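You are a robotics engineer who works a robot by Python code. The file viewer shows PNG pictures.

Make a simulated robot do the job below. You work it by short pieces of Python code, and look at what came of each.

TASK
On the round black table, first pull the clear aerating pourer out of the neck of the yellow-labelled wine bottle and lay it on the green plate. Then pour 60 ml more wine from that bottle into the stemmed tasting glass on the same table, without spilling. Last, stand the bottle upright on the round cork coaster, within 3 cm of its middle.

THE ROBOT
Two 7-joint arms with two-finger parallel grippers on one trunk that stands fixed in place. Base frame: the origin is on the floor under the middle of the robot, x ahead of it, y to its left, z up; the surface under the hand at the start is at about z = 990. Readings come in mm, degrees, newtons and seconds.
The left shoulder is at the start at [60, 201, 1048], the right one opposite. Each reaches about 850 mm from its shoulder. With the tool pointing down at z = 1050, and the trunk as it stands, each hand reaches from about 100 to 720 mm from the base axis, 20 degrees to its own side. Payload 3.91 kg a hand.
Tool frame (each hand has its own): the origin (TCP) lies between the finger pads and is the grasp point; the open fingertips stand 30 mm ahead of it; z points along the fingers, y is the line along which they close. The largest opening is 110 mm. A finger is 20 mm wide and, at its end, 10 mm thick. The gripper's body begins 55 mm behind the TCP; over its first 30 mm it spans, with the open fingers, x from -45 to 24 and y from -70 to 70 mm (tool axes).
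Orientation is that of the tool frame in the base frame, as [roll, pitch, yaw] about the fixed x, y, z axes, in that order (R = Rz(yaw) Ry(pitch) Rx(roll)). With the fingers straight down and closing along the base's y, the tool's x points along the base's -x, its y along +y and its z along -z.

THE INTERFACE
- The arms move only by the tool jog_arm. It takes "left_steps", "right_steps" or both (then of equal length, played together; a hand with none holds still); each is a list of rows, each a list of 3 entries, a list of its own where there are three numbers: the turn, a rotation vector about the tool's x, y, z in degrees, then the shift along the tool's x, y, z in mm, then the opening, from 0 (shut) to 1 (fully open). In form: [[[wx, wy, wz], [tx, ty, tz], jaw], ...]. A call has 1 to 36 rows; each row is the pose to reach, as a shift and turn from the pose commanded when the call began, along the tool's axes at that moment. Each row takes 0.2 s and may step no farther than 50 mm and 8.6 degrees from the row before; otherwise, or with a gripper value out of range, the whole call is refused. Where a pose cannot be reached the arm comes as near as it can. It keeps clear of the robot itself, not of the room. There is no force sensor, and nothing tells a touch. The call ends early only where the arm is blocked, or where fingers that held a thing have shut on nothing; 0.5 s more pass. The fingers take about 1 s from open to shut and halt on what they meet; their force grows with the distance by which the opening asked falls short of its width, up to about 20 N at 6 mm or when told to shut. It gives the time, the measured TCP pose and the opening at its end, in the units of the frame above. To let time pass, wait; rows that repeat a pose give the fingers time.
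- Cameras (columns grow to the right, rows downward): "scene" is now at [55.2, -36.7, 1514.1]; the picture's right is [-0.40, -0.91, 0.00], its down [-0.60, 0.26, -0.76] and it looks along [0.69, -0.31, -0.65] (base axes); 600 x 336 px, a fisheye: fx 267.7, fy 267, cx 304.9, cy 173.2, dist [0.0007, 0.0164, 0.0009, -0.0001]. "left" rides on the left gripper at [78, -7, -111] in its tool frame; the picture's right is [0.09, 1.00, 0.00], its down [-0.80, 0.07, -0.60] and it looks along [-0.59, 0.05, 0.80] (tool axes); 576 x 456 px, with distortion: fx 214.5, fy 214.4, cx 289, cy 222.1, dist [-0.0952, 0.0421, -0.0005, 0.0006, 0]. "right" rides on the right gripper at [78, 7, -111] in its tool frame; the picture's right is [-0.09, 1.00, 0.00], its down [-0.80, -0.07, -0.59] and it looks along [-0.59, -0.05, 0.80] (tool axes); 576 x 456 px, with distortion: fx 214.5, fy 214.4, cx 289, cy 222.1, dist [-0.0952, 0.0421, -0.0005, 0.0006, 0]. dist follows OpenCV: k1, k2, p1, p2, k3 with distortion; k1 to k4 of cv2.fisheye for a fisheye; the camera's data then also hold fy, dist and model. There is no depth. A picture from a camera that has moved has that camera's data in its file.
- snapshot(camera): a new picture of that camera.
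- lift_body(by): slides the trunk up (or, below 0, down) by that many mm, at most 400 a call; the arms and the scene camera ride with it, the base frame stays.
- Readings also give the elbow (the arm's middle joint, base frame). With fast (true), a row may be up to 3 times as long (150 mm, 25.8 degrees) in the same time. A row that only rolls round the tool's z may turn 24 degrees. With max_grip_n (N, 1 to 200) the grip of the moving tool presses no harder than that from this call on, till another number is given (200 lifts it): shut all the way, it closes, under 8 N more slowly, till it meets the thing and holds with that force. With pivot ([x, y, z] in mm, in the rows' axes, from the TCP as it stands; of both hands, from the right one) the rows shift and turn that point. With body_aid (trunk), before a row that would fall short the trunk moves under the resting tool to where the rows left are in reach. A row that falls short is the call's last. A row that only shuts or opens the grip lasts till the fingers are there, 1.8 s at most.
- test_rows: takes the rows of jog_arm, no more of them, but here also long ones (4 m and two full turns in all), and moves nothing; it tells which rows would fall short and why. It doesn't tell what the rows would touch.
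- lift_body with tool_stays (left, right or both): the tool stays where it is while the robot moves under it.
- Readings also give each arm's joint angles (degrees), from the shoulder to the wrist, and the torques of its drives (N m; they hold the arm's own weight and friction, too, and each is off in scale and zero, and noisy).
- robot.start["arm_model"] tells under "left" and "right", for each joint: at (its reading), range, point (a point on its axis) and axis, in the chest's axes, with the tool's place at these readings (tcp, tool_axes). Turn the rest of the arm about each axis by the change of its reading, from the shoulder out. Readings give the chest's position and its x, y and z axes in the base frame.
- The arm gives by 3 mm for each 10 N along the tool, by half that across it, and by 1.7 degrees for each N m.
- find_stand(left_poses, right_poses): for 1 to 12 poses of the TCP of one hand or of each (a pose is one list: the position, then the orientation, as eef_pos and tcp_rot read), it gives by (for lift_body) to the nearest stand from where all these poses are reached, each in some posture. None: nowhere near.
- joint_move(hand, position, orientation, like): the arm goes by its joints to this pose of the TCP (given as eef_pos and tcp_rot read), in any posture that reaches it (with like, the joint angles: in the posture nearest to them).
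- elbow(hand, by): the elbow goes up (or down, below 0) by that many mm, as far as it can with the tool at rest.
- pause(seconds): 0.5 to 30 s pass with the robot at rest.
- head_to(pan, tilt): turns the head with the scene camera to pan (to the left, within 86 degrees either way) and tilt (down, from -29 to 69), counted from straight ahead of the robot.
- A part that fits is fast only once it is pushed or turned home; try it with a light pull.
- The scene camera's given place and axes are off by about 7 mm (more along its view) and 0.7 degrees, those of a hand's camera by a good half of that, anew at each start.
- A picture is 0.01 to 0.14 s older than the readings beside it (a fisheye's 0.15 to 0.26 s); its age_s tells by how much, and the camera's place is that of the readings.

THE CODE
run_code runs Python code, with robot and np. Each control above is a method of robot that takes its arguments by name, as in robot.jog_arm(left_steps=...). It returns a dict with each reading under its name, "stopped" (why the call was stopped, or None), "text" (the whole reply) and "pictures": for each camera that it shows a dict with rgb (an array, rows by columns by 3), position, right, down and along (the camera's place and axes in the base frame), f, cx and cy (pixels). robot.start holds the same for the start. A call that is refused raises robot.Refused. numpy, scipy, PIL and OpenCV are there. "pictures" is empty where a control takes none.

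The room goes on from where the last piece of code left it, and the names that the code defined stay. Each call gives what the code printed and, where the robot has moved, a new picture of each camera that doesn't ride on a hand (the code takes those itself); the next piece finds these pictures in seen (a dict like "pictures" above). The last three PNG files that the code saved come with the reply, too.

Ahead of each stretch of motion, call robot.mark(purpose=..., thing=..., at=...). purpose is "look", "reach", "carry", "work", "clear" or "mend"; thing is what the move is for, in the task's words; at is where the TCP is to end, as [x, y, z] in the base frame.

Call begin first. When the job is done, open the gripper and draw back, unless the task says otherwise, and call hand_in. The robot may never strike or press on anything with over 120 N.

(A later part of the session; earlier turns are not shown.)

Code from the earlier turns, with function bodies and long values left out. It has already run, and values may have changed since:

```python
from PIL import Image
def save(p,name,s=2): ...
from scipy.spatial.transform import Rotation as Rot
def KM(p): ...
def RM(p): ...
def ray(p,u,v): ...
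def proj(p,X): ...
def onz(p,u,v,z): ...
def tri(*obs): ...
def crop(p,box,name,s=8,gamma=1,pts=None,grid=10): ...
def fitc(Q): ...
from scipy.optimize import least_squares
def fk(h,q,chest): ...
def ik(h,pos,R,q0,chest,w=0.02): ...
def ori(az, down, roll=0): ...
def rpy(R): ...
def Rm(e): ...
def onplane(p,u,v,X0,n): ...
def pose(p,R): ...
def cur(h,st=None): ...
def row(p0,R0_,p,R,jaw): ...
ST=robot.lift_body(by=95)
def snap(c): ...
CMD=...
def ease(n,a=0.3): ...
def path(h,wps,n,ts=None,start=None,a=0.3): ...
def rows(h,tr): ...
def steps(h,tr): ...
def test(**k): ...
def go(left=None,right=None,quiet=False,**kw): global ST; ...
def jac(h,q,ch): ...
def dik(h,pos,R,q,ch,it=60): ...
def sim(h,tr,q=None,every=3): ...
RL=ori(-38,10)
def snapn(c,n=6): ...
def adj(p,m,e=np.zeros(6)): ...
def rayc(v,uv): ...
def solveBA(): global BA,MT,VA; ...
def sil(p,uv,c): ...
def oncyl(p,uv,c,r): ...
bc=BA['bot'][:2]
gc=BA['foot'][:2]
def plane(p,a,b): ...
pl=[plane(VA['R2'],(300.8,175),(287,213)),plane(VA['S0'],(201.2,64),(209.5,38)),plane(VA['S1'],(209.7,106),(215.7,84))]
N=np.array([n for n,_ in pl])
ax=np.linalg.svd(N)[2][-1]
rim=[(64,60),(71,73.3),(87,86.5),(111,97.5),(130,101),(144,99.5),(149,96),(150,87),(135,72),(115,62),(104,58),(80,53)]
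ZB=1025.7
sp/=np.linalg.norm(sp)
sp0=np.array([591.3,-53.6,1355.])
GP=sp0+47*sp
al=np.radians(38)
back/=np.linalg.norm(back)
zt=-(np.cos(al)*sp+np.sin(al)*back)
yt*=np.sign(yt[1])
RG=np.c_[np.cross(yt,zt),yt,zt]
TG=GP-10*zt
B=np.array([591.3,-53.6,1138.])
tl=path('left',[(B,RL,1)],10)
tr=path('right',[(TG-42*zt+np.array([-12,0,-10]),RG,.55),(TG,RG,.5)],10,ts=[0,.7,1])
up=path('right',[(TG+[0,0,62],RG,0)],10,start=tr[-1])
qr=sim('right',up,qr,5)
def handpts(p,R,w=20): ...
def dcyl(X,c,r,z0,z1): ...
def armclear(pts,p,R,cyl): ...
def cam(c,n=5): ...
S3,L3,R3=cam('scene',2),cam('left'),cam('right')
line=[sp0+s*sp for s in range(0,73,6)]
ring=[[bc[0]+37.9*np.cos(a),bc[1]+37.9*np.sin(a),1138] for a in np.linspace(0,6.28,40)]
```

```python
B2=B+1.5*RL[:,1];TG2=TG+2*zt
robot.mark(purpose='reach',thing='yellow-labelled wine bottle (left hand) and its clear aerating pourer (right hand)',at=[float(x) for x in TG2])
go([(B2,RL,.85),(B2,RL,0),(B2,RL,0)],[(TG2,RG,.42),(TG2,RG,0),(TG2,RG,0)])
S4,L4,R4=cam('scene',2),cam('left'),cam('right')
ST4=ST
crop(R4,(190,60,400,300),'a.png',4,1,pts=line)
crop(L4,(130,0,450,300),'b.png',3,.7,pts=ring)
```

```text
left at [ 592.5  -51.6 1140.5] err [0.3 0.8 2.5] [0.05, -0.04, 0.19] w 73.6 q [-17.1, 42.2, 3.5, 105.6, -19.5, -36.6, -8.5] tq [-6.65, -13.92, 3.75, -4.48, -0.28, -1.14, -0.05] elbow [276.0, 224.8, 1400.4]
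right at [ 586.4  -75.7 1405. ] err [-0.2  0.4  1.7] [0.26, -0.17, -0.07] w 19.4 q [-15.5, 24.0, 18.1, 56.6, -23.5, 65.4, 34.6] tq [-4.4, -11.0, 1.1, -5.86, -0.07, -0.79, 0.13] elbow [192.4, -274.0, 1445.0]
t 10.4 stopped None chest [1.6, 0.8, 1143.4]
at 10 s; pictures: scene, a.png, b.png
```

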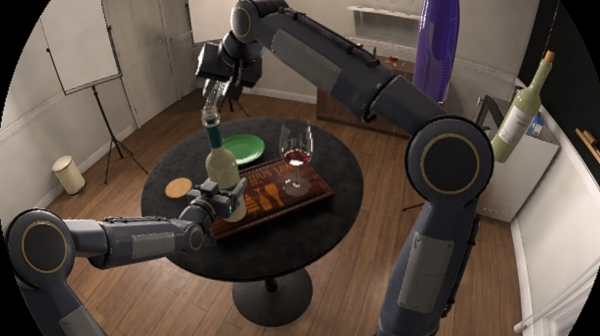

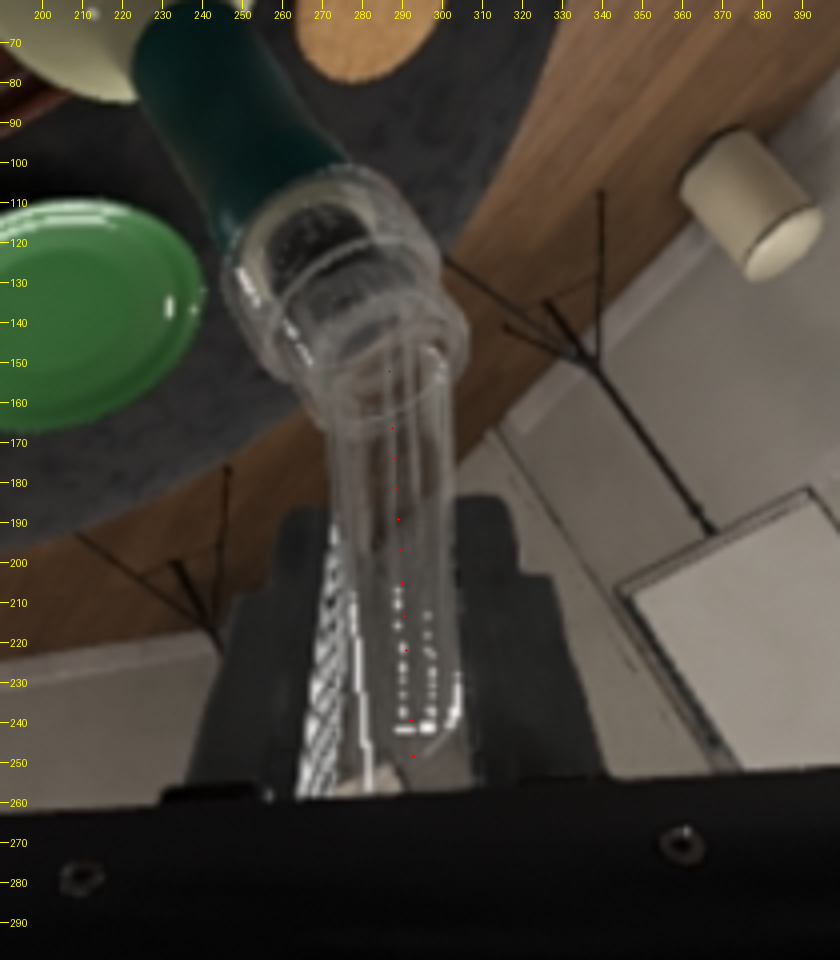

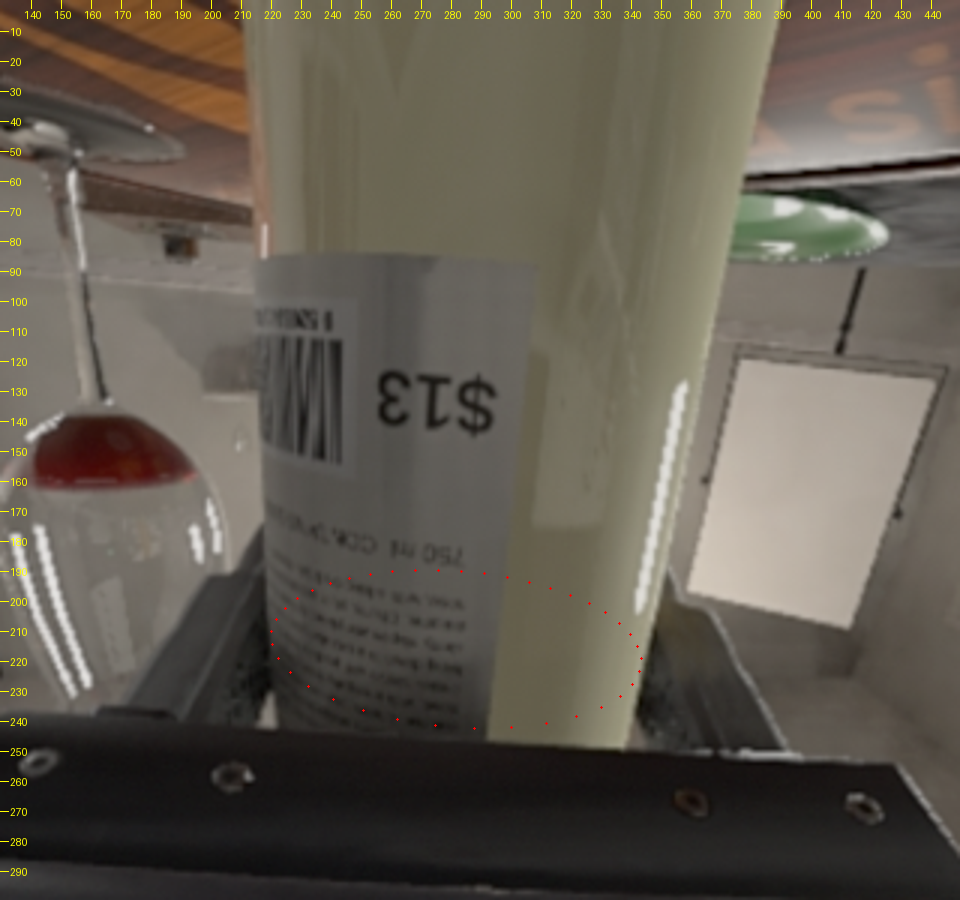

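```python
robot.mark(purpose='work',thing='clear aerating pourer',at=[float(x) for x in TG2+[0,0,55]])
zs=[1,2.5,4.5,7,10,13.5,17.5,22,27,33,40,47,52,55]
go(right=[(TG2+[0,0,z],RG,0) for z in zs])
S5,L5,R5=cam('scene',2),cam('left'),cam('right')
crop(R5,(130,0,400,300),'a.png',4,1)
crop(L5,(130,0,450,300),'b.png',3,.7,pts=ring)
crop(S5,(150,10,350,260),'c.png',5,.7)
```

```text
right at [ 583.9  -76.5 1459.6] err [-2.7 -0.4  1.3] [0.39, -0.32, 0.05] w 0.3 q [-20.4, 28.5, 17.7, 40.0, -25.1, 77.3, 32.8] tq [-5.08, -11.55, 1.34, -5.56, 0.13, -0.86, 0.16] elbow [210.7, -251.0, 1441.4]
t 13.4 stopped stopped in row 14 (right hand): the held thing left the tool; the commanded pose is now the measured one chest [1.8, 0.5, 1143.5]
at 13 s; pictures: scene, a.png, b.png, c.png
```

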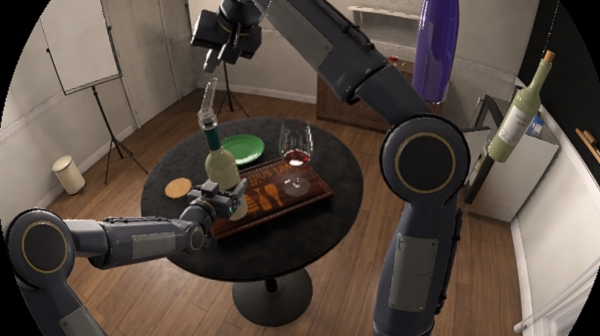

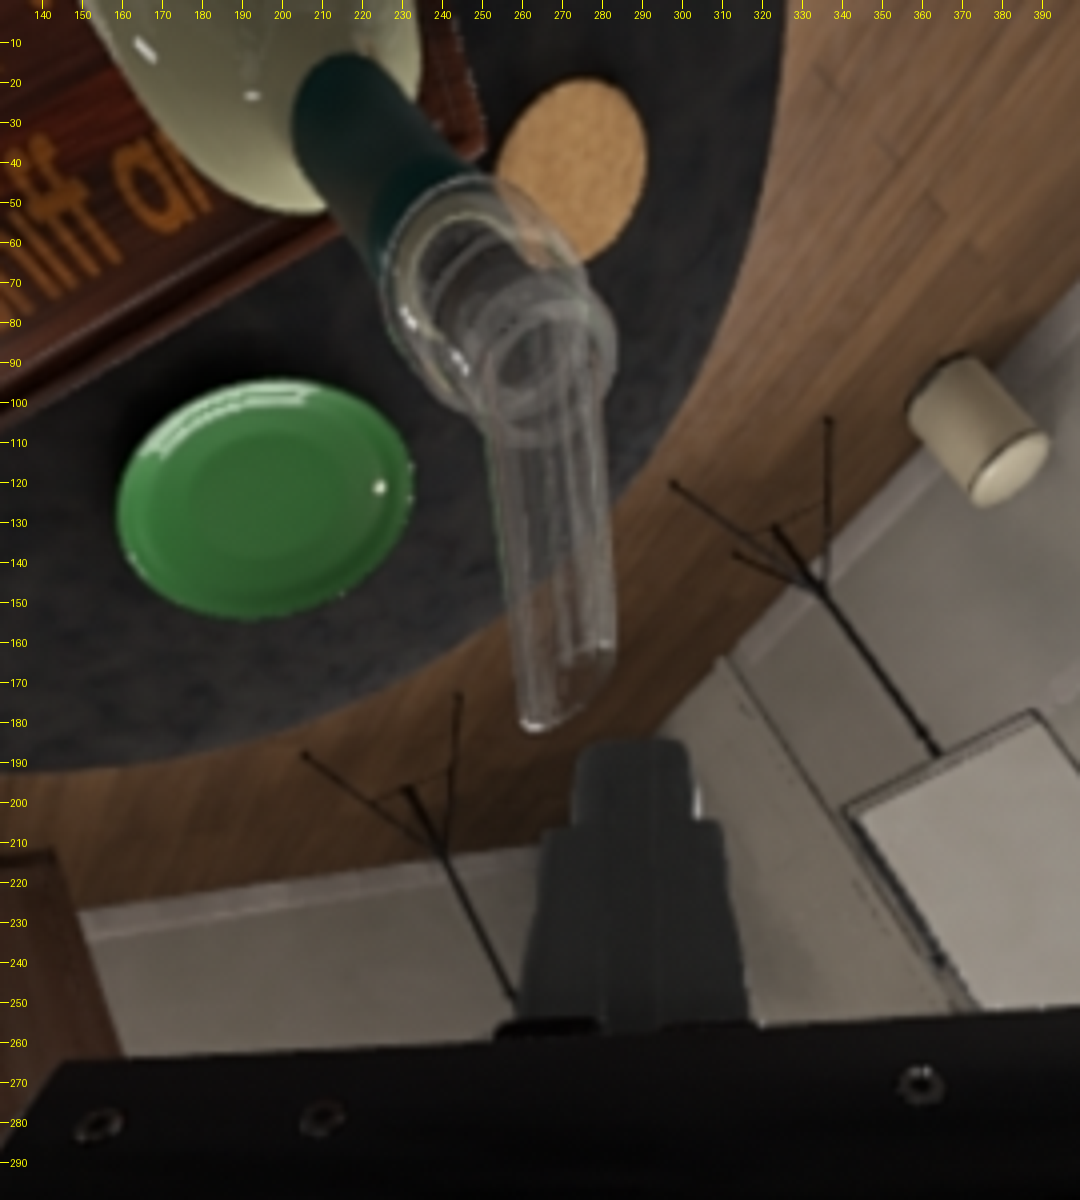

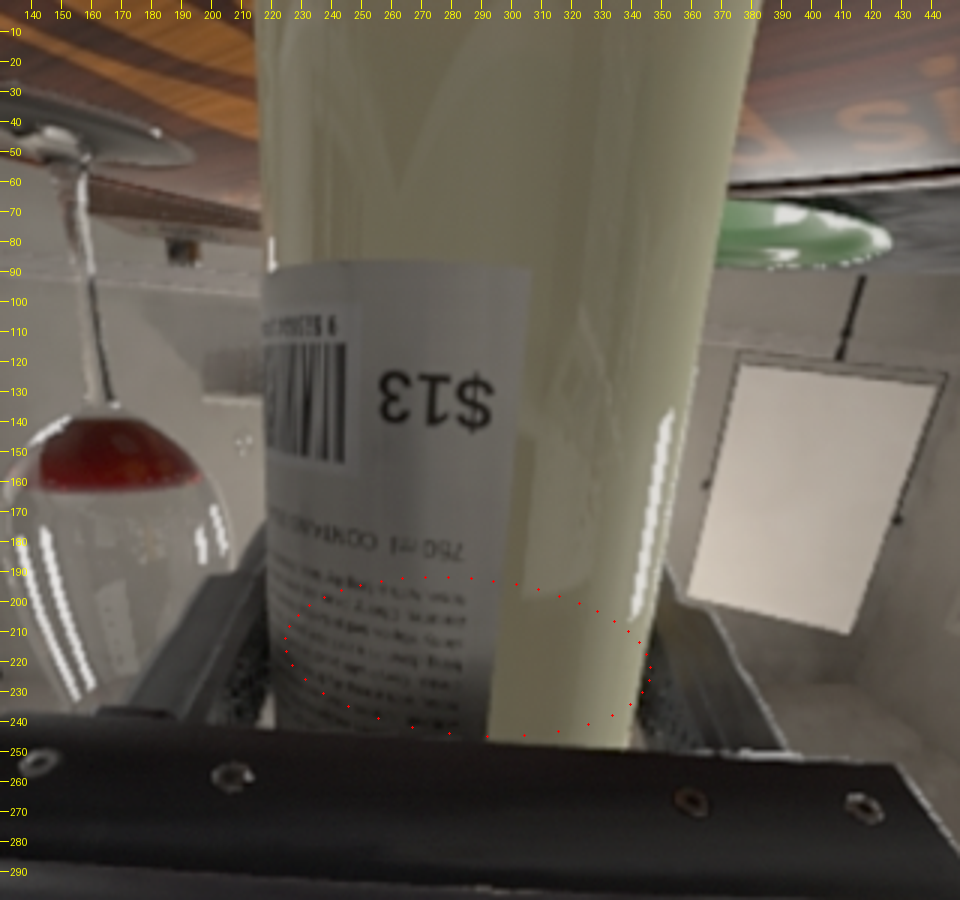

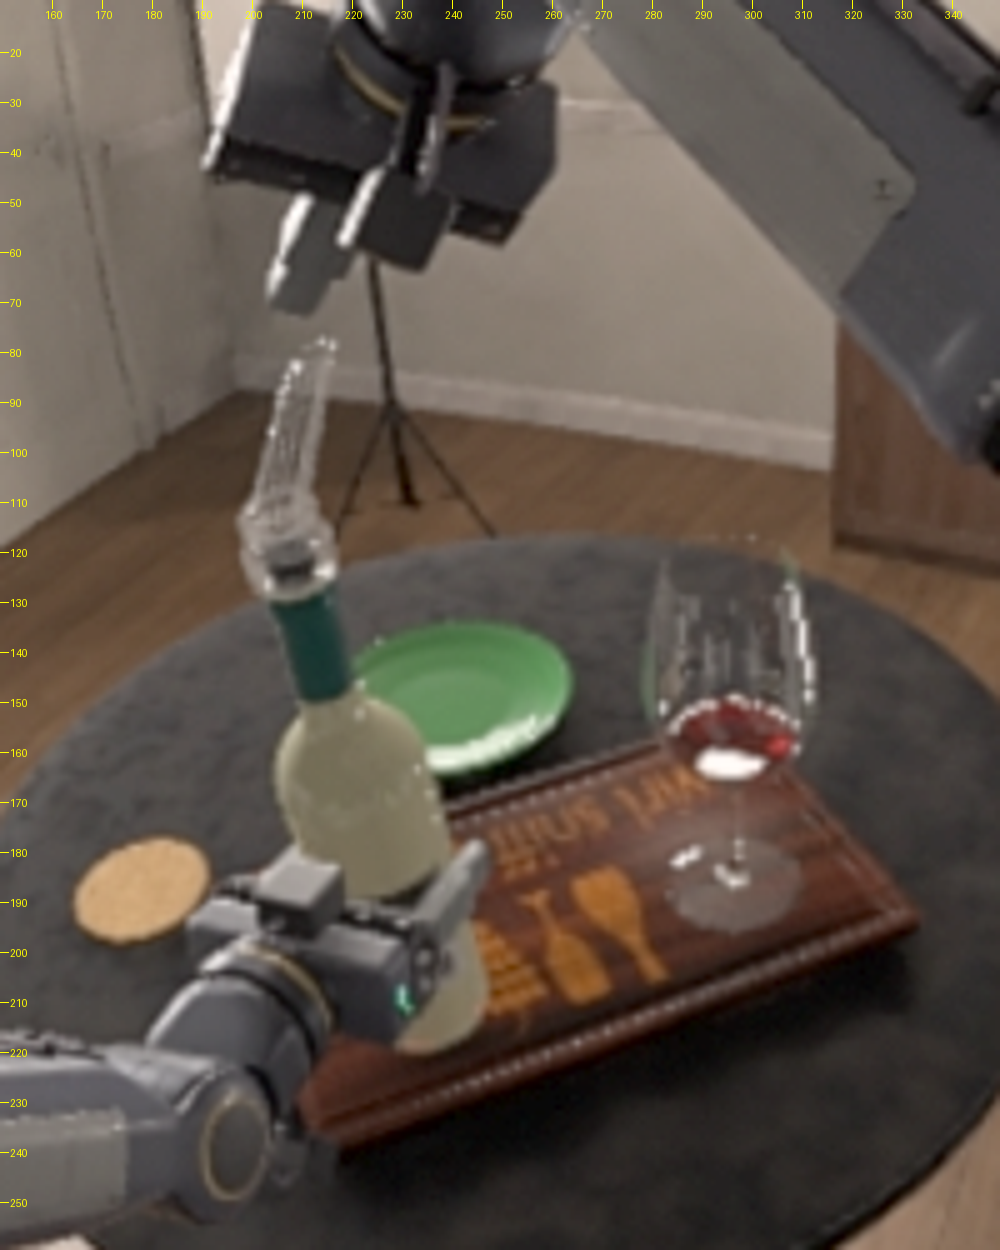

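```python
print(ST['text'])
CMD['right']=cur('right')
crop(S5,(190,68,235,155),'a.png',12,.8)
crop(S4,(190,68,235,155),'b.png',12,.8)
im=Image.new('RGB',(1080,1044));im.paste(Image.open('b.png'),(0,0));im.paste(Image.open('a.png'),(540,0));im.save('a.png')
crop(R5,(195,0,305,190),'b.png',7,.7)
crop(L5,(200,0,400,260),'c.png',5,.7)
```

```text
time_s: 13.4
left_eef_pos: [590.6, -53.3, 1138.0]
left_tcp_rot: [-178.9, 79.6, 143.2]
left_width: 73.6
left_joint angles: [-17.3, 42.2, 3.6, 105.6, -19.3, -36.3, -8.4]
left_joint torques: [-4.3, -15.95, 2.93, -6.44, -0.01, -1.51, -0.07]
left_elbow: [276.1, 224.4, 1398.3]
right_eef_pos: [583.9, -76.5, 1459.6]
right_tcp_rot: [148.9, 33.9, 161.6]
right_width: 0.3
right_joint angles: [-20.4, 28.5, 17.7, 40.0, -25.1, 77.3, 32.8]
right_joint torques: [-5.08, -11.55, 1.34, -5.56, 0.13, -0.86, 0.16]
right_elbow: [210.7, -251.0, 1441.4]
right joints allow a turn about the tool's z of: [140.0, -210.0]
trunk travel left (down, up): [-587.0, 3.0]
chest position: [1.8, 0.5, 1143.5]
chest axes: [[1.0, -0.0001, -0.0025], [0.0001, 1.0, 0.0004], [0.0025, -0.0004, 1.0]]
head pan, tilt: [-23.8, 40.7]
stopped in row 14 (right hand): the held thing left the tool; the commanded pose is now the measured one
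at 13 s; pictures: a.png, b.png, c.png
```

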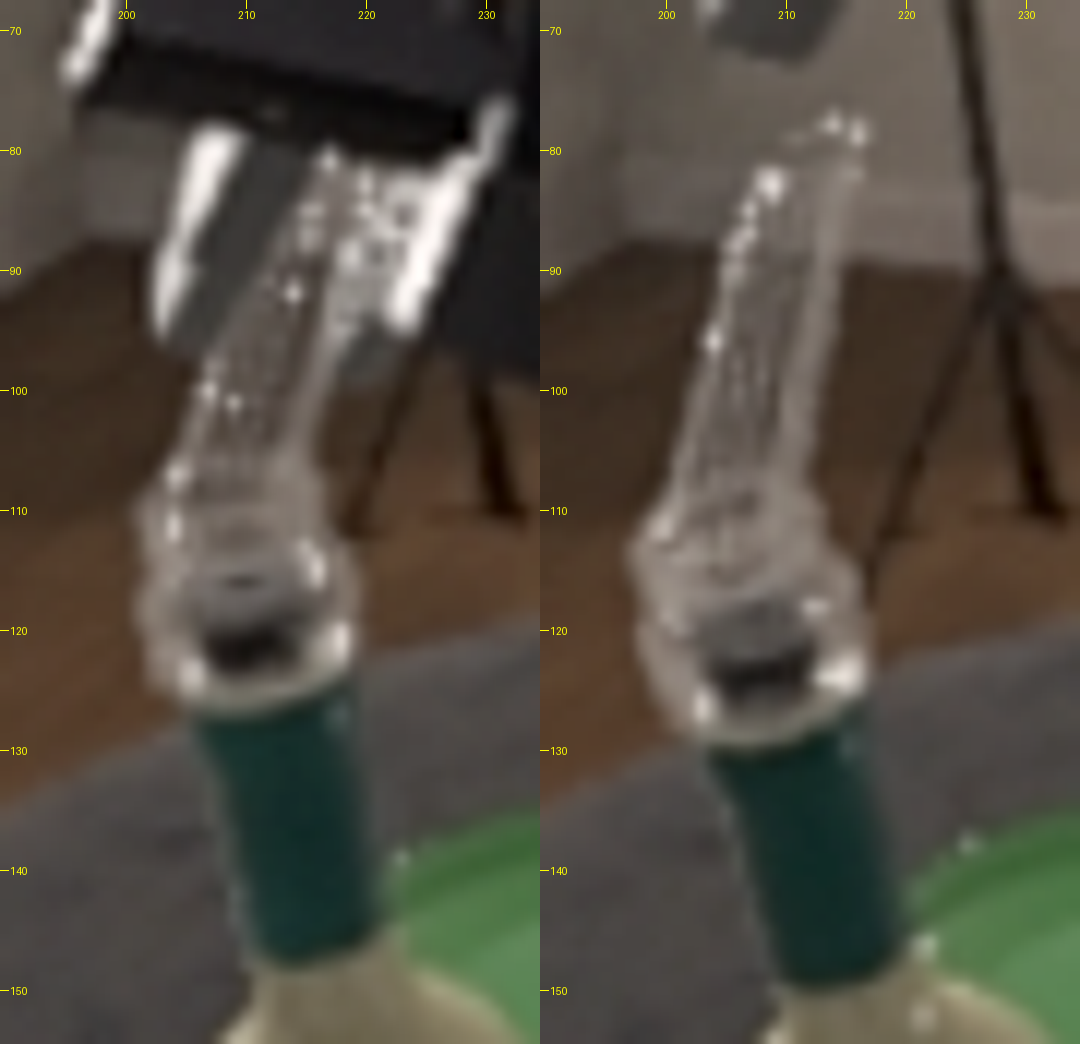

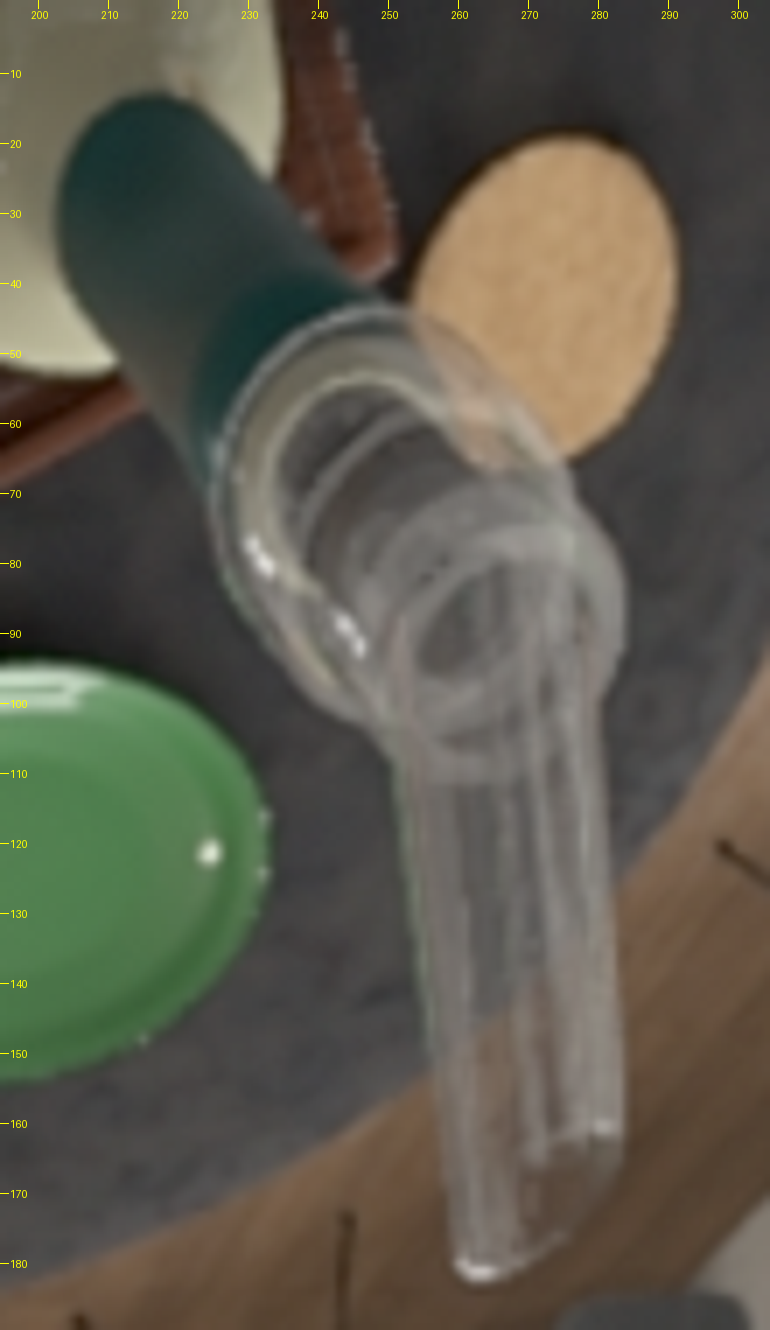

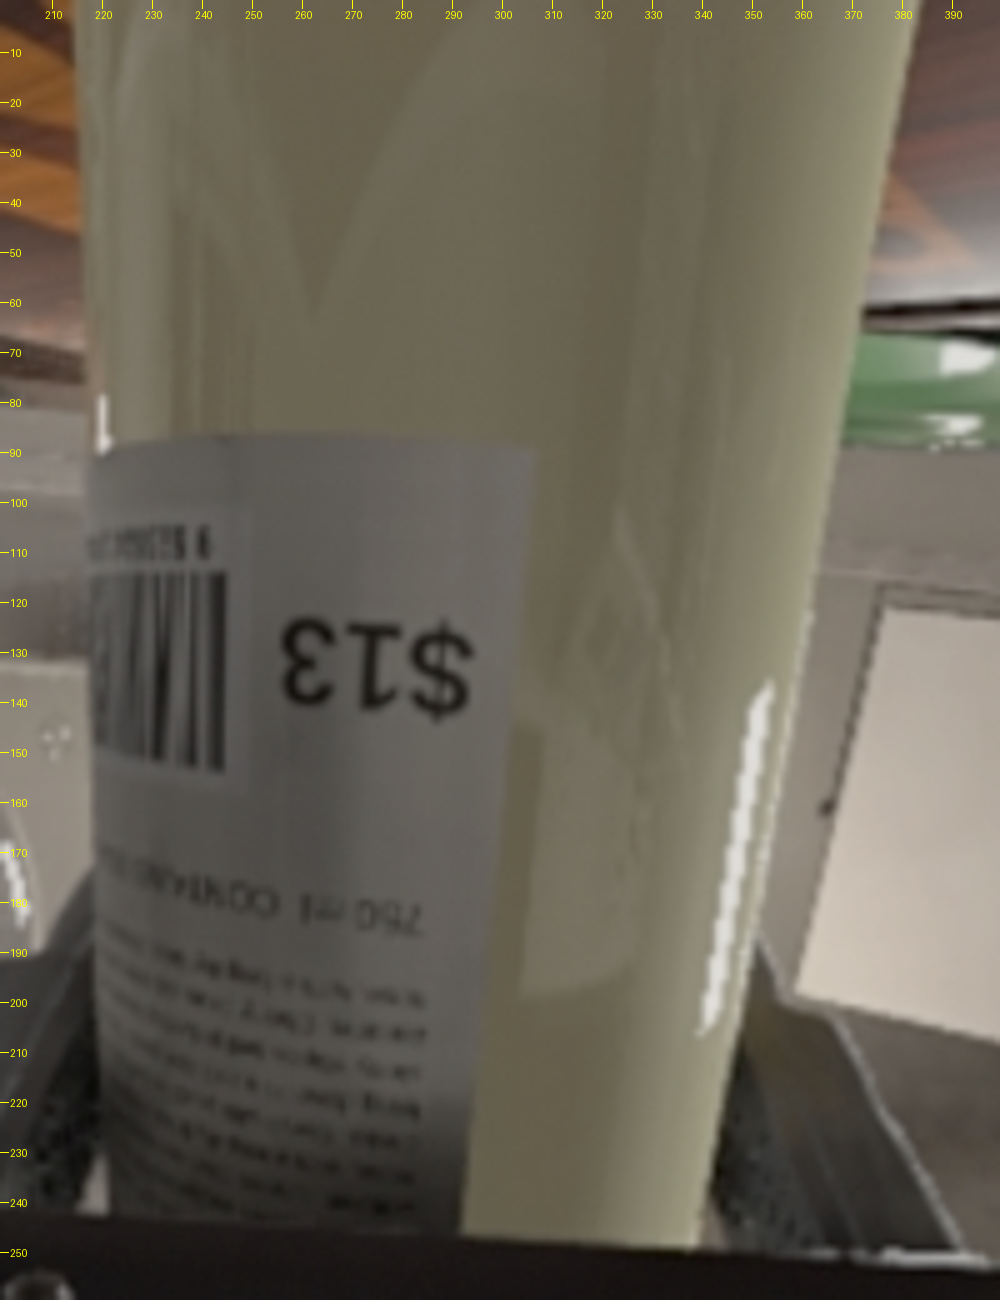

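```python
from scipy.ndimage import gaussian_filter, map_coordinates
def edge(p,uv,dirn=(1,0),w=3):
    a=gaussian_filter(p['rgb'].astype(float),(.5,.5,0));t=np.arange(-w,w+.01,.1);d=np.array(dirn,float);d/=np.linalg.norm(d)
    pr=np.array([map_coordinates(a[...,c],[uv[1]+t*d[1],uv[0]+t*d[0]],order=3) for c in range(3)])
    g=np.linalg.norm(np.gradient(pr,axis=1),axis=0);return np.array(uv)+t[g.argmax()]*d
def fitaxis(obs,x0):
    def f(x):
        c=np.array([x[0],x[1],1138.]);a=np.array([x[2],x[3],1]);r=[]
        for p,uv,rad in obs:
            d=ray(p,*uv);n=np.cross(d,a);n/=np.linalg.norm(n);r.append((abs(n@(c-p['position']))-rad)*(0.5 if p['model']=='fisheye' else 1))
        return r
    s=least_squares(f,x0);print(np.round(s.fun,1));a=np.r_[s.x[2:],1];return np.r_[s.x[:2],1138.],a/np.linalg.norm(a)
o=[(L5,edge(L5,uv),37.9) for uv in [(214.5,10),(215.5,55),(217,110),(218,160),(382,8),(374,50),(365,100),(356,160)]]
o+=[(R5,uv,14.2) for uv in [(208,47),(215,57),(229,21.5),(238,33)]]+[(S5,edge(S5,uv,w=1.5),14.2) for uv in [(205.5,138),(207.3,144),(217.8,136),(219.3,142)]]
c5,a5=fitaxis(o,[591,-53,0,0]);print(c5,np.degrees(a5[:2]))
print('top',c5+a5*185,'bulb centre',tri((R5,254,79),(S5,207.5,119.3)))
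print('tip',tri((R5,271,171),(S5,212.3,80.5)))
pL,RLm=cur('left');print('in left tool',RLm.T@(c5-pL),np.degrees(RLm.T@a5))
# gripper body size from the scene/hand pictures
pR,RRm=cur('right')
for nm,p,(pp,RR),uvs in [('L0',VA['L0'],cur('left',robot.start),[(130,237),(432,254),(457,298),(535,420),(470,308)])]:
    for uv in uvs:
        d=RR.T@ray(p,*uv);o_=RR.T@(p['position']-pp);print(uv,[o_+d*(x-o_[0])/d[0] for x in (20,24)])
print('board far edge',[onz(VA['R2'],*uv,ZB) for uv in [(160,26),(210,34),(262,41.5)]],[onz(VA['S1'],*uv,ZB) for uv in [(240,170),(268,161.5),(193,186.5)]],onz(VA['L2'],440,52,ZB))
```

```text
[-0.  -0.1 -0.1  0.2 -0.4 -0.3  0.2  0.7 -0.2  0.   0.3 -0.2 -1.1 -0.4 -0.5 -0.2]
[ 589.6  -56.  1138. ] [-3.1  2.4]
top [ 579.7  -48.1 1322.6] bulb centre (array([ 579.6,  -47.3, 1340.9]), [1.0, 1.0])
tip (array([ 576.6,  -72.9, 1425.1]), [0.2, 0.2])
in left tool [-0.1 -2.7  0.8] [-55.5  -0.2 -14.2]
(130, 237) [array([ 20. , -61.3, -53. ]), array([ 24. , -57.4, -57.1])]
(432, 254) [array([ 20. ,  62.6, -52.3]), array([ 24. ,  58. , -56.5])]
(457, 298) [array([ 20. ,  59.9, -73.8]), array([ 24. ,  55.5, -76.5])]
(535, 420) [array([  20. ,   55.8, -103.2]), array([  24. ,   51.7, -104. ])]
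(470, 308) [array([ 20. ,  62.1, -77.5]), array([ 24. ,  57.5, -79.9])]
board far edge [array([ 776.8, -245.2, 1025.7]), array([ 769.2, -155.6, 1025.7]), array([ 760.6,  -50.4, 1025.7])] [array([ 769.1, -117.9, 1025.7]), array([ 774. , -220.9, 1025.7]), array([ 751.9,   51.4, 1025.7])] [ 746.    53.8 1025.7]
at 13 s; pictures: none, as the robot has not moved
```

```python
def oncyl2(p,uv,c,a,r):
    d=ray(p,*uv);o=p['position'];w=o-c;w-=a*(w@a);dd=d-a*(d@a);A=dd@dd;b=w@dd;t=(-b-np.sqrt(b*b-A*(w@w-r*r)))/A;return o+t*d
o=[(L4,edge(L4,uv),37.9) for uv in [(211.5,10),(213,55),(215,110),(217.5,160),(389,8),(379,50),(369,100),(357,160)]]
o+=[(R4,uv,14.2) for uv in [(231,97),(241,112),(256,72),(265,88)]]
c4,a4=fitaxis(o,[591,-53,0,0]);print(c4,np.degrees(a4[:2]))
X4=oncyl2(L4,edge(L4,(285,86),(0,1)),c4,a4,37.9);X5=oncyl2(L5,edge(L5,(284,87),(0,1)),c5,a5,37.9)
print(X4,X5,(X4-cur('left',ST4)[0])@a4,(X5-pL)@a5)
base5=c5+a5*((X5-c5)@a5-(X4[2]-ZB));print('base',base5)
hd=np.r_[a5[:2],0];hd/=np.linalg.norm(hd);piv=base5+36*(hd*a5[2]-np.array([0,0,1])*np.linalg.norm(a5[:2]));print('pivot',piv)
Rfix=Rot.from_rotvec(np.cross(a5,[0,0,1])).as_matrix()
B3=piv+Rfix@(B2-piv);RL3=Rfix@RL;bc3=(piv+Rfix@(base5-piv));print(B3,bc3)
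RN=ori(33,0,0);TN=np.array([bc3[0],bc3[1],1309.])-10*RN[:,2]
tr=path('right',[([530,-104,1425],ori(28,30,15),.3),(TN-62*RN[:,2],RN,.44)],16,start=(*CMD['right'],0))
tl=[(B2,RL,0)]*6+path('left',[(B3,RL3,0)],10)
test(left=tl,right=tr);q=sim('right',tr,every=2);sim('right',path('right',[(TN,RN,.4)],4,start=tr[-1]),q,4)
print([round(float(dcyl(handpts(w[0],w[1],w[2]*110),[594,-80],32,1340,1430).min())) for w in tr])
from scipy.spatial.distance import cdist
print(cdist(handpts(TN,RN),handpts(B3,RL3,74)).min(),cdist(handpts(*tr[-1][:2]),handpts(B3,RL3,74)).min())
```

```text
[-0.3 -0.3  0.5  0.1 -0.1 -0.3  0.   0.4  0.3 -0.5  0.6 -0.8]
[ 591.3  -54.  1138. ] [-0.4  0. ]
[ 559.8  -33.8 1074.3] [ 560.9  -38.6 1072.3] -65.95231354008001 -63.289037791705326
base [ 595.6  -60.7 1026.4]
pivot [ 567.5  -38.4 1024. ]
[ 598.3  -57.2 1135.8] [ 595.6  -60.8 1024. ]
{'left': (np.float64(1.0), np.float64(0.5)), 'right': (np.float64(18.2), np.float64(5.0))}
every row is in reach
1 [ 574.7  -81.2 1458. ] q [-18.3  25.1  18.3  46.3 -24.4  72.9  30.9] e 0.0 0.0 elb [ 195.8 -263.5 1447.1] wr [ 444.1 -151.7 1599.4]
3 [ 552.5  -92.6 1450.2] q [-14.   16.7  19.7  60.5 -22.5  62.8  25.1] e 0.1 0.0 elb [ 154.  -289.9 1456.2] wr [ 412.1 -166.  1580.2]
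5 [ 533.7 -102.1 1435.6] q [ -8.9   9.1  20.7  74.  -18.6  50.7  15.9] e 0.0 0.0 elb [ 112.3 -307.6 1460.3] wr [ 383.1 -181.1 1549.9]
7 [ 530.  -104.  1417.2] q [ -4.6   4.7  20.8  84.9 -13.1  36.6   5.2] e 0.0 0.0 elb [  87.4 -314.3 1461.1] wr [ 369.5 -190.5 1510.9]
9 [ 530.3 -103.8 1390.7] q [  0.4   2.2  21.   96.2   1.   19.5 -13.4] e 0.0 0.0 elb [  72.5 -316.8 1461.2] wr [ 361.3 -198.7 1457.2]
11 [ 531.6 -102.8 1356.1] q [  18.1    2.9   34.4  106.9   84.9    8.6 -103.3] e 0.0 0.0 elb [  76.3 -321.7 1459.1] wr [ 358.1 -205.9 1391.7]
13 [ 534.  -101.  1322.8] q [  15.7    6.8   28.3  114.   132.2   22.1 -157.7] e 0.0 0.0 elb [  98.5 -326.2 1455.4] wr [ 360.8 -210.3 1332.4]
15 [ 535.2 -100.  1309. ] q [  15.5    9.3   26.6  116.   136.    28.4 -165. ] e 0.0 0.0 elb [ 112.2 -328.9 1452.3] wr [ 363.3 -211.7 1309. ]
3 [ 587.2  -66.2 1309. ] q [   2.7   18.9   18.4  105.9  143.1   25.6 -172. ] e 0.0 0.0 elb [ 169.2 -315.4 1442.6] wr [ 415.3 -177.9 1309. ]
[-3, -4, -7, -1, 2, 9, 14, 13, 12, 11, 10, 9, 8, 11, 19, 22]
50.888603249860886 91.89725056901563
at 13 s; pictures: scene
```

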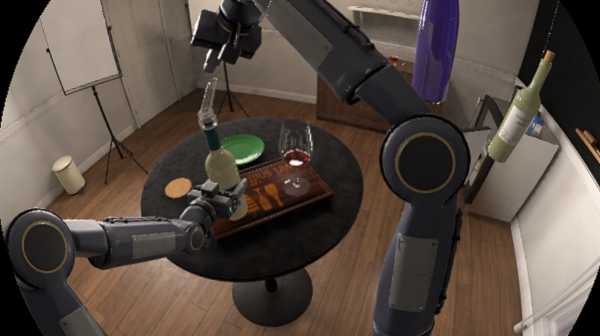

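```python
def pourpts(top,axis,lean):
    s=axis*.9063+lean*.4226
    return np.array([top+axis*t for t in (3,10,17,24,31)]+[top+axis*32+s*t for t in range(5,80,8)]),np.array([20,20,20,17,17]+[12]*4+[10]*6)
def dense(p,R,w):
    X=[[x,s*(w/2+y),z] for x in(-10,0,10) for s in(-1,1) for y in(0,5,11) for z in range(30,-56,-8)]
    return np.r_[p+np.array(X,float)@R.T,handpts(p,R,w)]
PA,ra=pourpts(c5+a5*186,a5,np.array([0,-1,0.04]));PB,_=pourpts(np.r_[bc3[:2],1323],np.array([0,0,1.]),np.array([0,-1,0.]))
for az in [22,24,26,28]:
    RN=ori(az,0,0);TN=np.array([bc3[0],bc3[1],1309.])-10*RN[:,2];PN=TN-62*RN[:,2]
    tr=path('right',[([556,-86,1468],ori(24,42,30),.1),([PN[0]-4,PN[1]-2,1425],ori(az,27,14),.3),(PN,RN,.44)],18,start=(*CMD['right'],0))
    print(az);q=sim('right',tr,every=3);sim('right',path('right',[(TN,RN,.4)],4,start=tr[-1]),q,4)
    print([round(float((cdist(dense(w[0],w[1],w[2]*110),np.r_[PA,PB])-np.r_[ra,ra]).min())) for w in tr],cdist(handpts(TN,RN),handpts(B3,RL3,74)).min())
```

```text
22
2 [ 560.   -85.  1467.5] q [-20.   22.1  17.5  49.4 -26.8  72.3  32.5] e 0.0 0.0 elb [ 179.4 -267.4 1453.1] wr [ 423.5 -148.3 1606.7]
5 [ 534.6  -88.8 1454.2] q [-17.9  11.8  17.5  68.7 -29.3  56.7  30.4] e 0.0 0.0 elb [ 125.5 -294.4 1462.1] wr [ 378.8 -149.7 1572.7]
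8 [ 524.9  -89.8 1421.2] q [-14.1   4.5  16.5  87.  -30.   35.4  25.8] e 0.0 0.0 elb [  85.3 -310.4 1462.7] wr [ 353.9 -159.1 1510.7]
11 [ 525.2  -89.6 1381.1] q [-13.6   1.8  12.3 102.7 -52.9  12.4  43. ] e 0.0 0.0 elb [  70.  -314.4 1462.1] wr [ 341.6 -163.3 1434.7]
14 [ 527.2  -88.6 1332.9] q [   8.6    5.3   31.1  115.7 -164.    19.1  149.9] e 4.7 4.0 elb [  90.5 -320.5 1458.5] wr [ 337.2 -164.  1349. ]
15 [ 528.   -88.2 1320.2] q [  23.9    8.9   47.1  118.3 -164.    25.7  148. ] e 10.6 6.9 elb [ 107.4 -334.9 1450.6] wr [ 337.4 -164.  1327.2]
16 [ 528.6  -87.9 1311.9] q [  40.9   16.9   68.2  119.5 -164.    30.8  133.5] e 1.5 0.8 elb [ 134.1 -371.9 1425.9] wr [ 338.5 -164.5 1313.8]
17 [ 528.9  -87.8 1309. ] q [  42.7   19.5   71.   120.  -164.    32.5  130.2] e 0.0 0.0 elb [ 142.8 -381.9 1417.1] wr [ 338.8 -164.6 1309. ]
3 [ 586.4  -64.5 1309. ] q [  27.9   29.6   60.3  108.8 -160.3   32.7  120. ] e 0.0 0.0 elb [ 207.5 -375.  1393.3] wr [ 396.3 -141.3 1309. ]
[5, 2, 2, 6, 10, 12, 12, 15, 16, 17, 17, 17, 18, 15, 13, 13, 13, 13] 34.47820574924144
24
2 [ 559.7  -84.9 1467.6] q [-20.   22.   17.5  49.5 -26.8  72.2  32.6] e 0.0 0.0 elb [ 179.  -267.6 1453.2] wr [ 423.  -148.1 1606.6]
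5 [ 535.3  -90.4 1454.6] q [-17.2  11.8  17.8  68.4 -28.1  56.7  28.8] e 0.0 0.0 elb [ 126.  -295.1 1461.7] wr [ 380.5 -153.4 1573.3]
8 [ 525.9  -92.1 1422.3] q [-12.    4.5  17.3  86.1 -24.7  35.7  19.8] e 0.0 0.0 elb [  85.8 -311.2 1462.3] wr [ 357.9 -167.2 1512.8]
11 [ 526.2  -91.9 1382.3] q [-10.    1.7  14.3 101.8 -34.3  11.3  23.4] e 0.0 0.0 elb [  69.4 -315.1 1461.8] wr [ 345.9 -172.7 1436.9]
14 [ 528.1  -90.9 1333.3] q [  30.3    6.9   52.9  115.2 -164.    17.4  150. ] e 7.8 7.3 elb [  94.7 -334.8 1452.3] wr [ 340.7 -172.9 1349.4]
17 [ 529.8  -90.1 1309. ] q [  47.8   23.2   77.   119.5 -164.    30.6  125.9] e 0.0 0.0 elb [ 149.3 -400.  1402.1] wr [ 342.6 -173.5 1309. ]
3 [ 586.5  -64.9 1309. ] q [  31.4   31.7   64.5  108.4 -160.9   30.7  117.5] e 0.0 0.0 elb [ 211.5 -386.4 1382.5] wr [ 399.2 -148.2 1309. ]
[5, 2, 2, 6, 10, 12, 13, 14, 16, 16, 17, 17, 18, 15, 13, 13, 13, 14] 37.63887192410021
26
2 [ 559.4  -84.9 1467.6] q [-20.   21.9  17.5  49.7 -26.9  72.1  32.6] e 0.0 0.0 elb [ 178.4 -267.8 1453.4] wr [ 422.4 -148.  1606.5]
5 [ 536.1  -91.8 1455.1] q [-16.5  11.9  18.   68.  -27.   56.8  27.4] e 0.0 0.0 elb [ 126.6 -295.7 1461.4] wr [ 382.3 -156.8 1574. ]
8 [ 526.9  -94.4 1423.5] q [-10.    4.7  18.1  85.  -19.8  36.4  14.3] e 0.0 0.0 elb [  87.  -311.9 1462. ] wr [ 362.2 -175.  1515.3]
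11 [ 527.2  -94.2 1383.6] q [ -5.9   1.7  16.8 100.8 -14.9  11.8   3.2] e 0.0 0.0 elb [  69.6 -315.8 1461.6] wr [ 350.5 -181.8 1439.5]
14 [ 529.2  -93.2 1333.8] q [  1.4   4.5  19.6 114.4 -15.4 -15.9  -3.9] e 0.0 0.0 elb [  86.1 -317.  1460.2] wr [ 345.2 -181.9 1350.8]
17 [ 530.9  -92.4 1309. ] q [  2.5   8.2  18.5 118.9 -17.6 -28.6  -6.5] e 0.1 0.0 elb [ 107.9 -317.6 1457.5] wr [ 346.6 -182.2 1309.1]
3 [ 586.6  -65.2 1309. ] q [ -2.   18.5  17.2 108.  -11.9 -26.9 -13.8] e 0.0 0.0 elb [ 167.2 -307.3 1446.3] wr [ 402.4 -155.1 1309.1]
[5, 2, 3, 7, 10, 13, 12, 13, 15, 16, 17, 18, 18, 16, 14, 14, 14, 14] 40.96937353321598
28
2 [ 559.   -84.9 1467.7] q [-20.   21.8  17.4  49.9 -26.9  72.   32.6] e 0.0 0.0 elb [ 177.9 -268.  1453.5] wr [ 421.8 -147.9 1606.4]
5 [ 537.   -93.1 1455.6] q [-15.8  12.   18.3  67.5 -26.   57.   26. ] e 0.0 0.0 elb [ 127.4 -296.3 1461.1] wr [ 384.1 -160.  1574.6]
8 [ 528.1  -96.6 1424.8] q [ -8.1   5.   18.9  83.8 -15.4  37.4   9.2] e 0.0 0.0 elb [  88.8 -312.5 1461.6] wr [ 366.8 -182.4 1517.8]
11 [ 528.4  -96.4 1385.1] q [ -2.1   1.8  19.2  99.6   0.7  13.5 -13.2] e 0.0 0.0 elb [  70.6 -316.4 1461.4] wr [ 355.5 -190.6 1442.3]
14 [ 530.3  -95.5 1334.4] q [ 56.4  27.   90.7 113.6  45.4 -20.9 -84.1] e 0.0 0.0 elb [ 144.9 -424.  1383.2] wr [ 349.6 -190.7 1351.7]
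17 [ 532.1  -94.6 1309. ] q [ 54.4  39.9  91.7 118.2  30.  -30.2 -83.3] e 0.0 0.0 elb [ 186.4 -455.2 1327.3] wr [ 351.1 -190.9 1309.1]
3 [ 586.8  -65.5 1309. ] q [ 40.1  44.5  80.9 107.5  29.2 -30.2 -86.6] e 0.0 0.0 elb [ 241.3 -426.7 1318.4] wr [ 405.8 -161.8 1309.1]
[5, 1, 3, 7, 11, 13, 12, 12, 15, 16, 17, 18, 19, 17, 15, 15, 15, 15] 43.61457200113568
at 13 s; pictures: none, as the robot has not moved
```

```python
az=25.8
RN=ori(az,0,0);TN=np.array([bc3[0],bc3[1],1309.])-10*RN[:,2];PN=TN-52*RN[:,2]
tr=path('right',[([560,-84,1479],ori(24,43,30),.1),([PN[0]-12,PN[1]-5.5,1428],ori(az,27,14),.3),(PN,RN,.44)],18,start=(*CMD['right'],0))
tl=[(B2,RL,0)]*8+path('left',[(B3,RL3,0)],10)
print([round(float((cdist(dense(w[0],w[1],w[2]*110),np.r_[PA,PB])-np.r_[ra,ra]).min())) for w in tr]);q=sim('right',tr,every=3)
assert abs(q[4])<60
robot.mark(purpose='mend',thing='clear aerating pourer',at=[float(x) for x in TN])
go(tl,tr)
S6,L6,R6=cam('scene',2),cam('left'),cam('right');ST6=ST
ring=[[bc3[0]+r*np.cos(a),bc3[1]+r*np.sin(a),z] for r,z in((20.2,1323),(20.2,1340),(37.9,1138),(37.9,1197)) for a in np.linspace(0,6.28,30)]
crop(R6,(200,90,390,270),'a.png',6,.8,pts=ring);save(R6,'b.png',2)
crop(L6,(130,0,450,300),'c.png',3,.7,pts=ring)
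```

```text
[6, 6, 12, 14, 14, 15, 14, 13, 15, 15, 16, 16, 15, 12, 8, 6, 5, 5]
2 [ 561.8  -83.5 1478.6] q [-21.7  24.2  17.2  44.1 -27.8  75.9  31.7] e 0.0 0.0 elb [ 188.8 -258.3 1451.1] wr [ 426.1 -145.2 1619.2]
5 [ 537.9  -90.4 1462.8] q [-17.7  13.3  17.9  64.8 -27.8  59.7  27.1] e 0.1 0.0 elb [ 133.6 -291.5 1461.1] wr [ 385.2 -153.8 1584. ]
8 [ 527.8  -93.3 1426.5] q [-10.7   5.   17.9  84.3 -20.5  37.   15. ] e 0.0 0.0 elb [  88.7 -311.2 1462.1] wr [ 362.9 -173.4 1518.2]
11 [ 528.8  -92.7 1384.2] q [ -6.6   2.   16.4 100.6 -17.2  11.5   5.7] e 0.0 0.0 elb [  71.5 -315.4 1461.7] wr [ 351.6 -179.9 1439.4]
14 [ 534.6  -90.  1333.8] q [-22.7   5.3  -5.4 113.5 -18.9 -16.6   1.3] e 0.0 0.0 elb [  88.8 -304.9 1464.2] wr [ 350.3 -178.1 1350.7]
17 [ 539.8  -87.8 1309. ] q [-21.    9.5  -6.6 117.3 -20.5 -29.7  -0.6] e 0.1 0.0 elb [ 112.1 -296.4 1463.9] wr [ 355.2 -177.  1309.1]
left at [ 597.7  -59.6 1137.7] err [-0.6 -2.4  1.9] [0.09, 0.02, -0.01] w 73.6 q [-18.6, 42.2, 3.1, 103.0, -18.2, -30.1, -8.4] tq [-4.08, -12.88, 2.51, -5.74, 0.14, -0.86, 0.04] elbow [275.8, 217.8, 1403.4]
right at [ 537.   -87.4 1309. ] err [-2.8  0.4 -0. ] [-0.13, 0.16, -0.1] w 49.1 q [-25.6, 9.0, -10.8, 117.9, -19.4, -29.6, -1.0] tq [-3.72, -7.04, 1.31, -6.87, -0.02, -1.15, 0.15] elbow [111.3, -293.2, 1466.5]
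t 17.6 stopped None chest [1.2, 0.1, 1142.4]
at 18 s; pictures: scene, a.png, b.png, c.png
```

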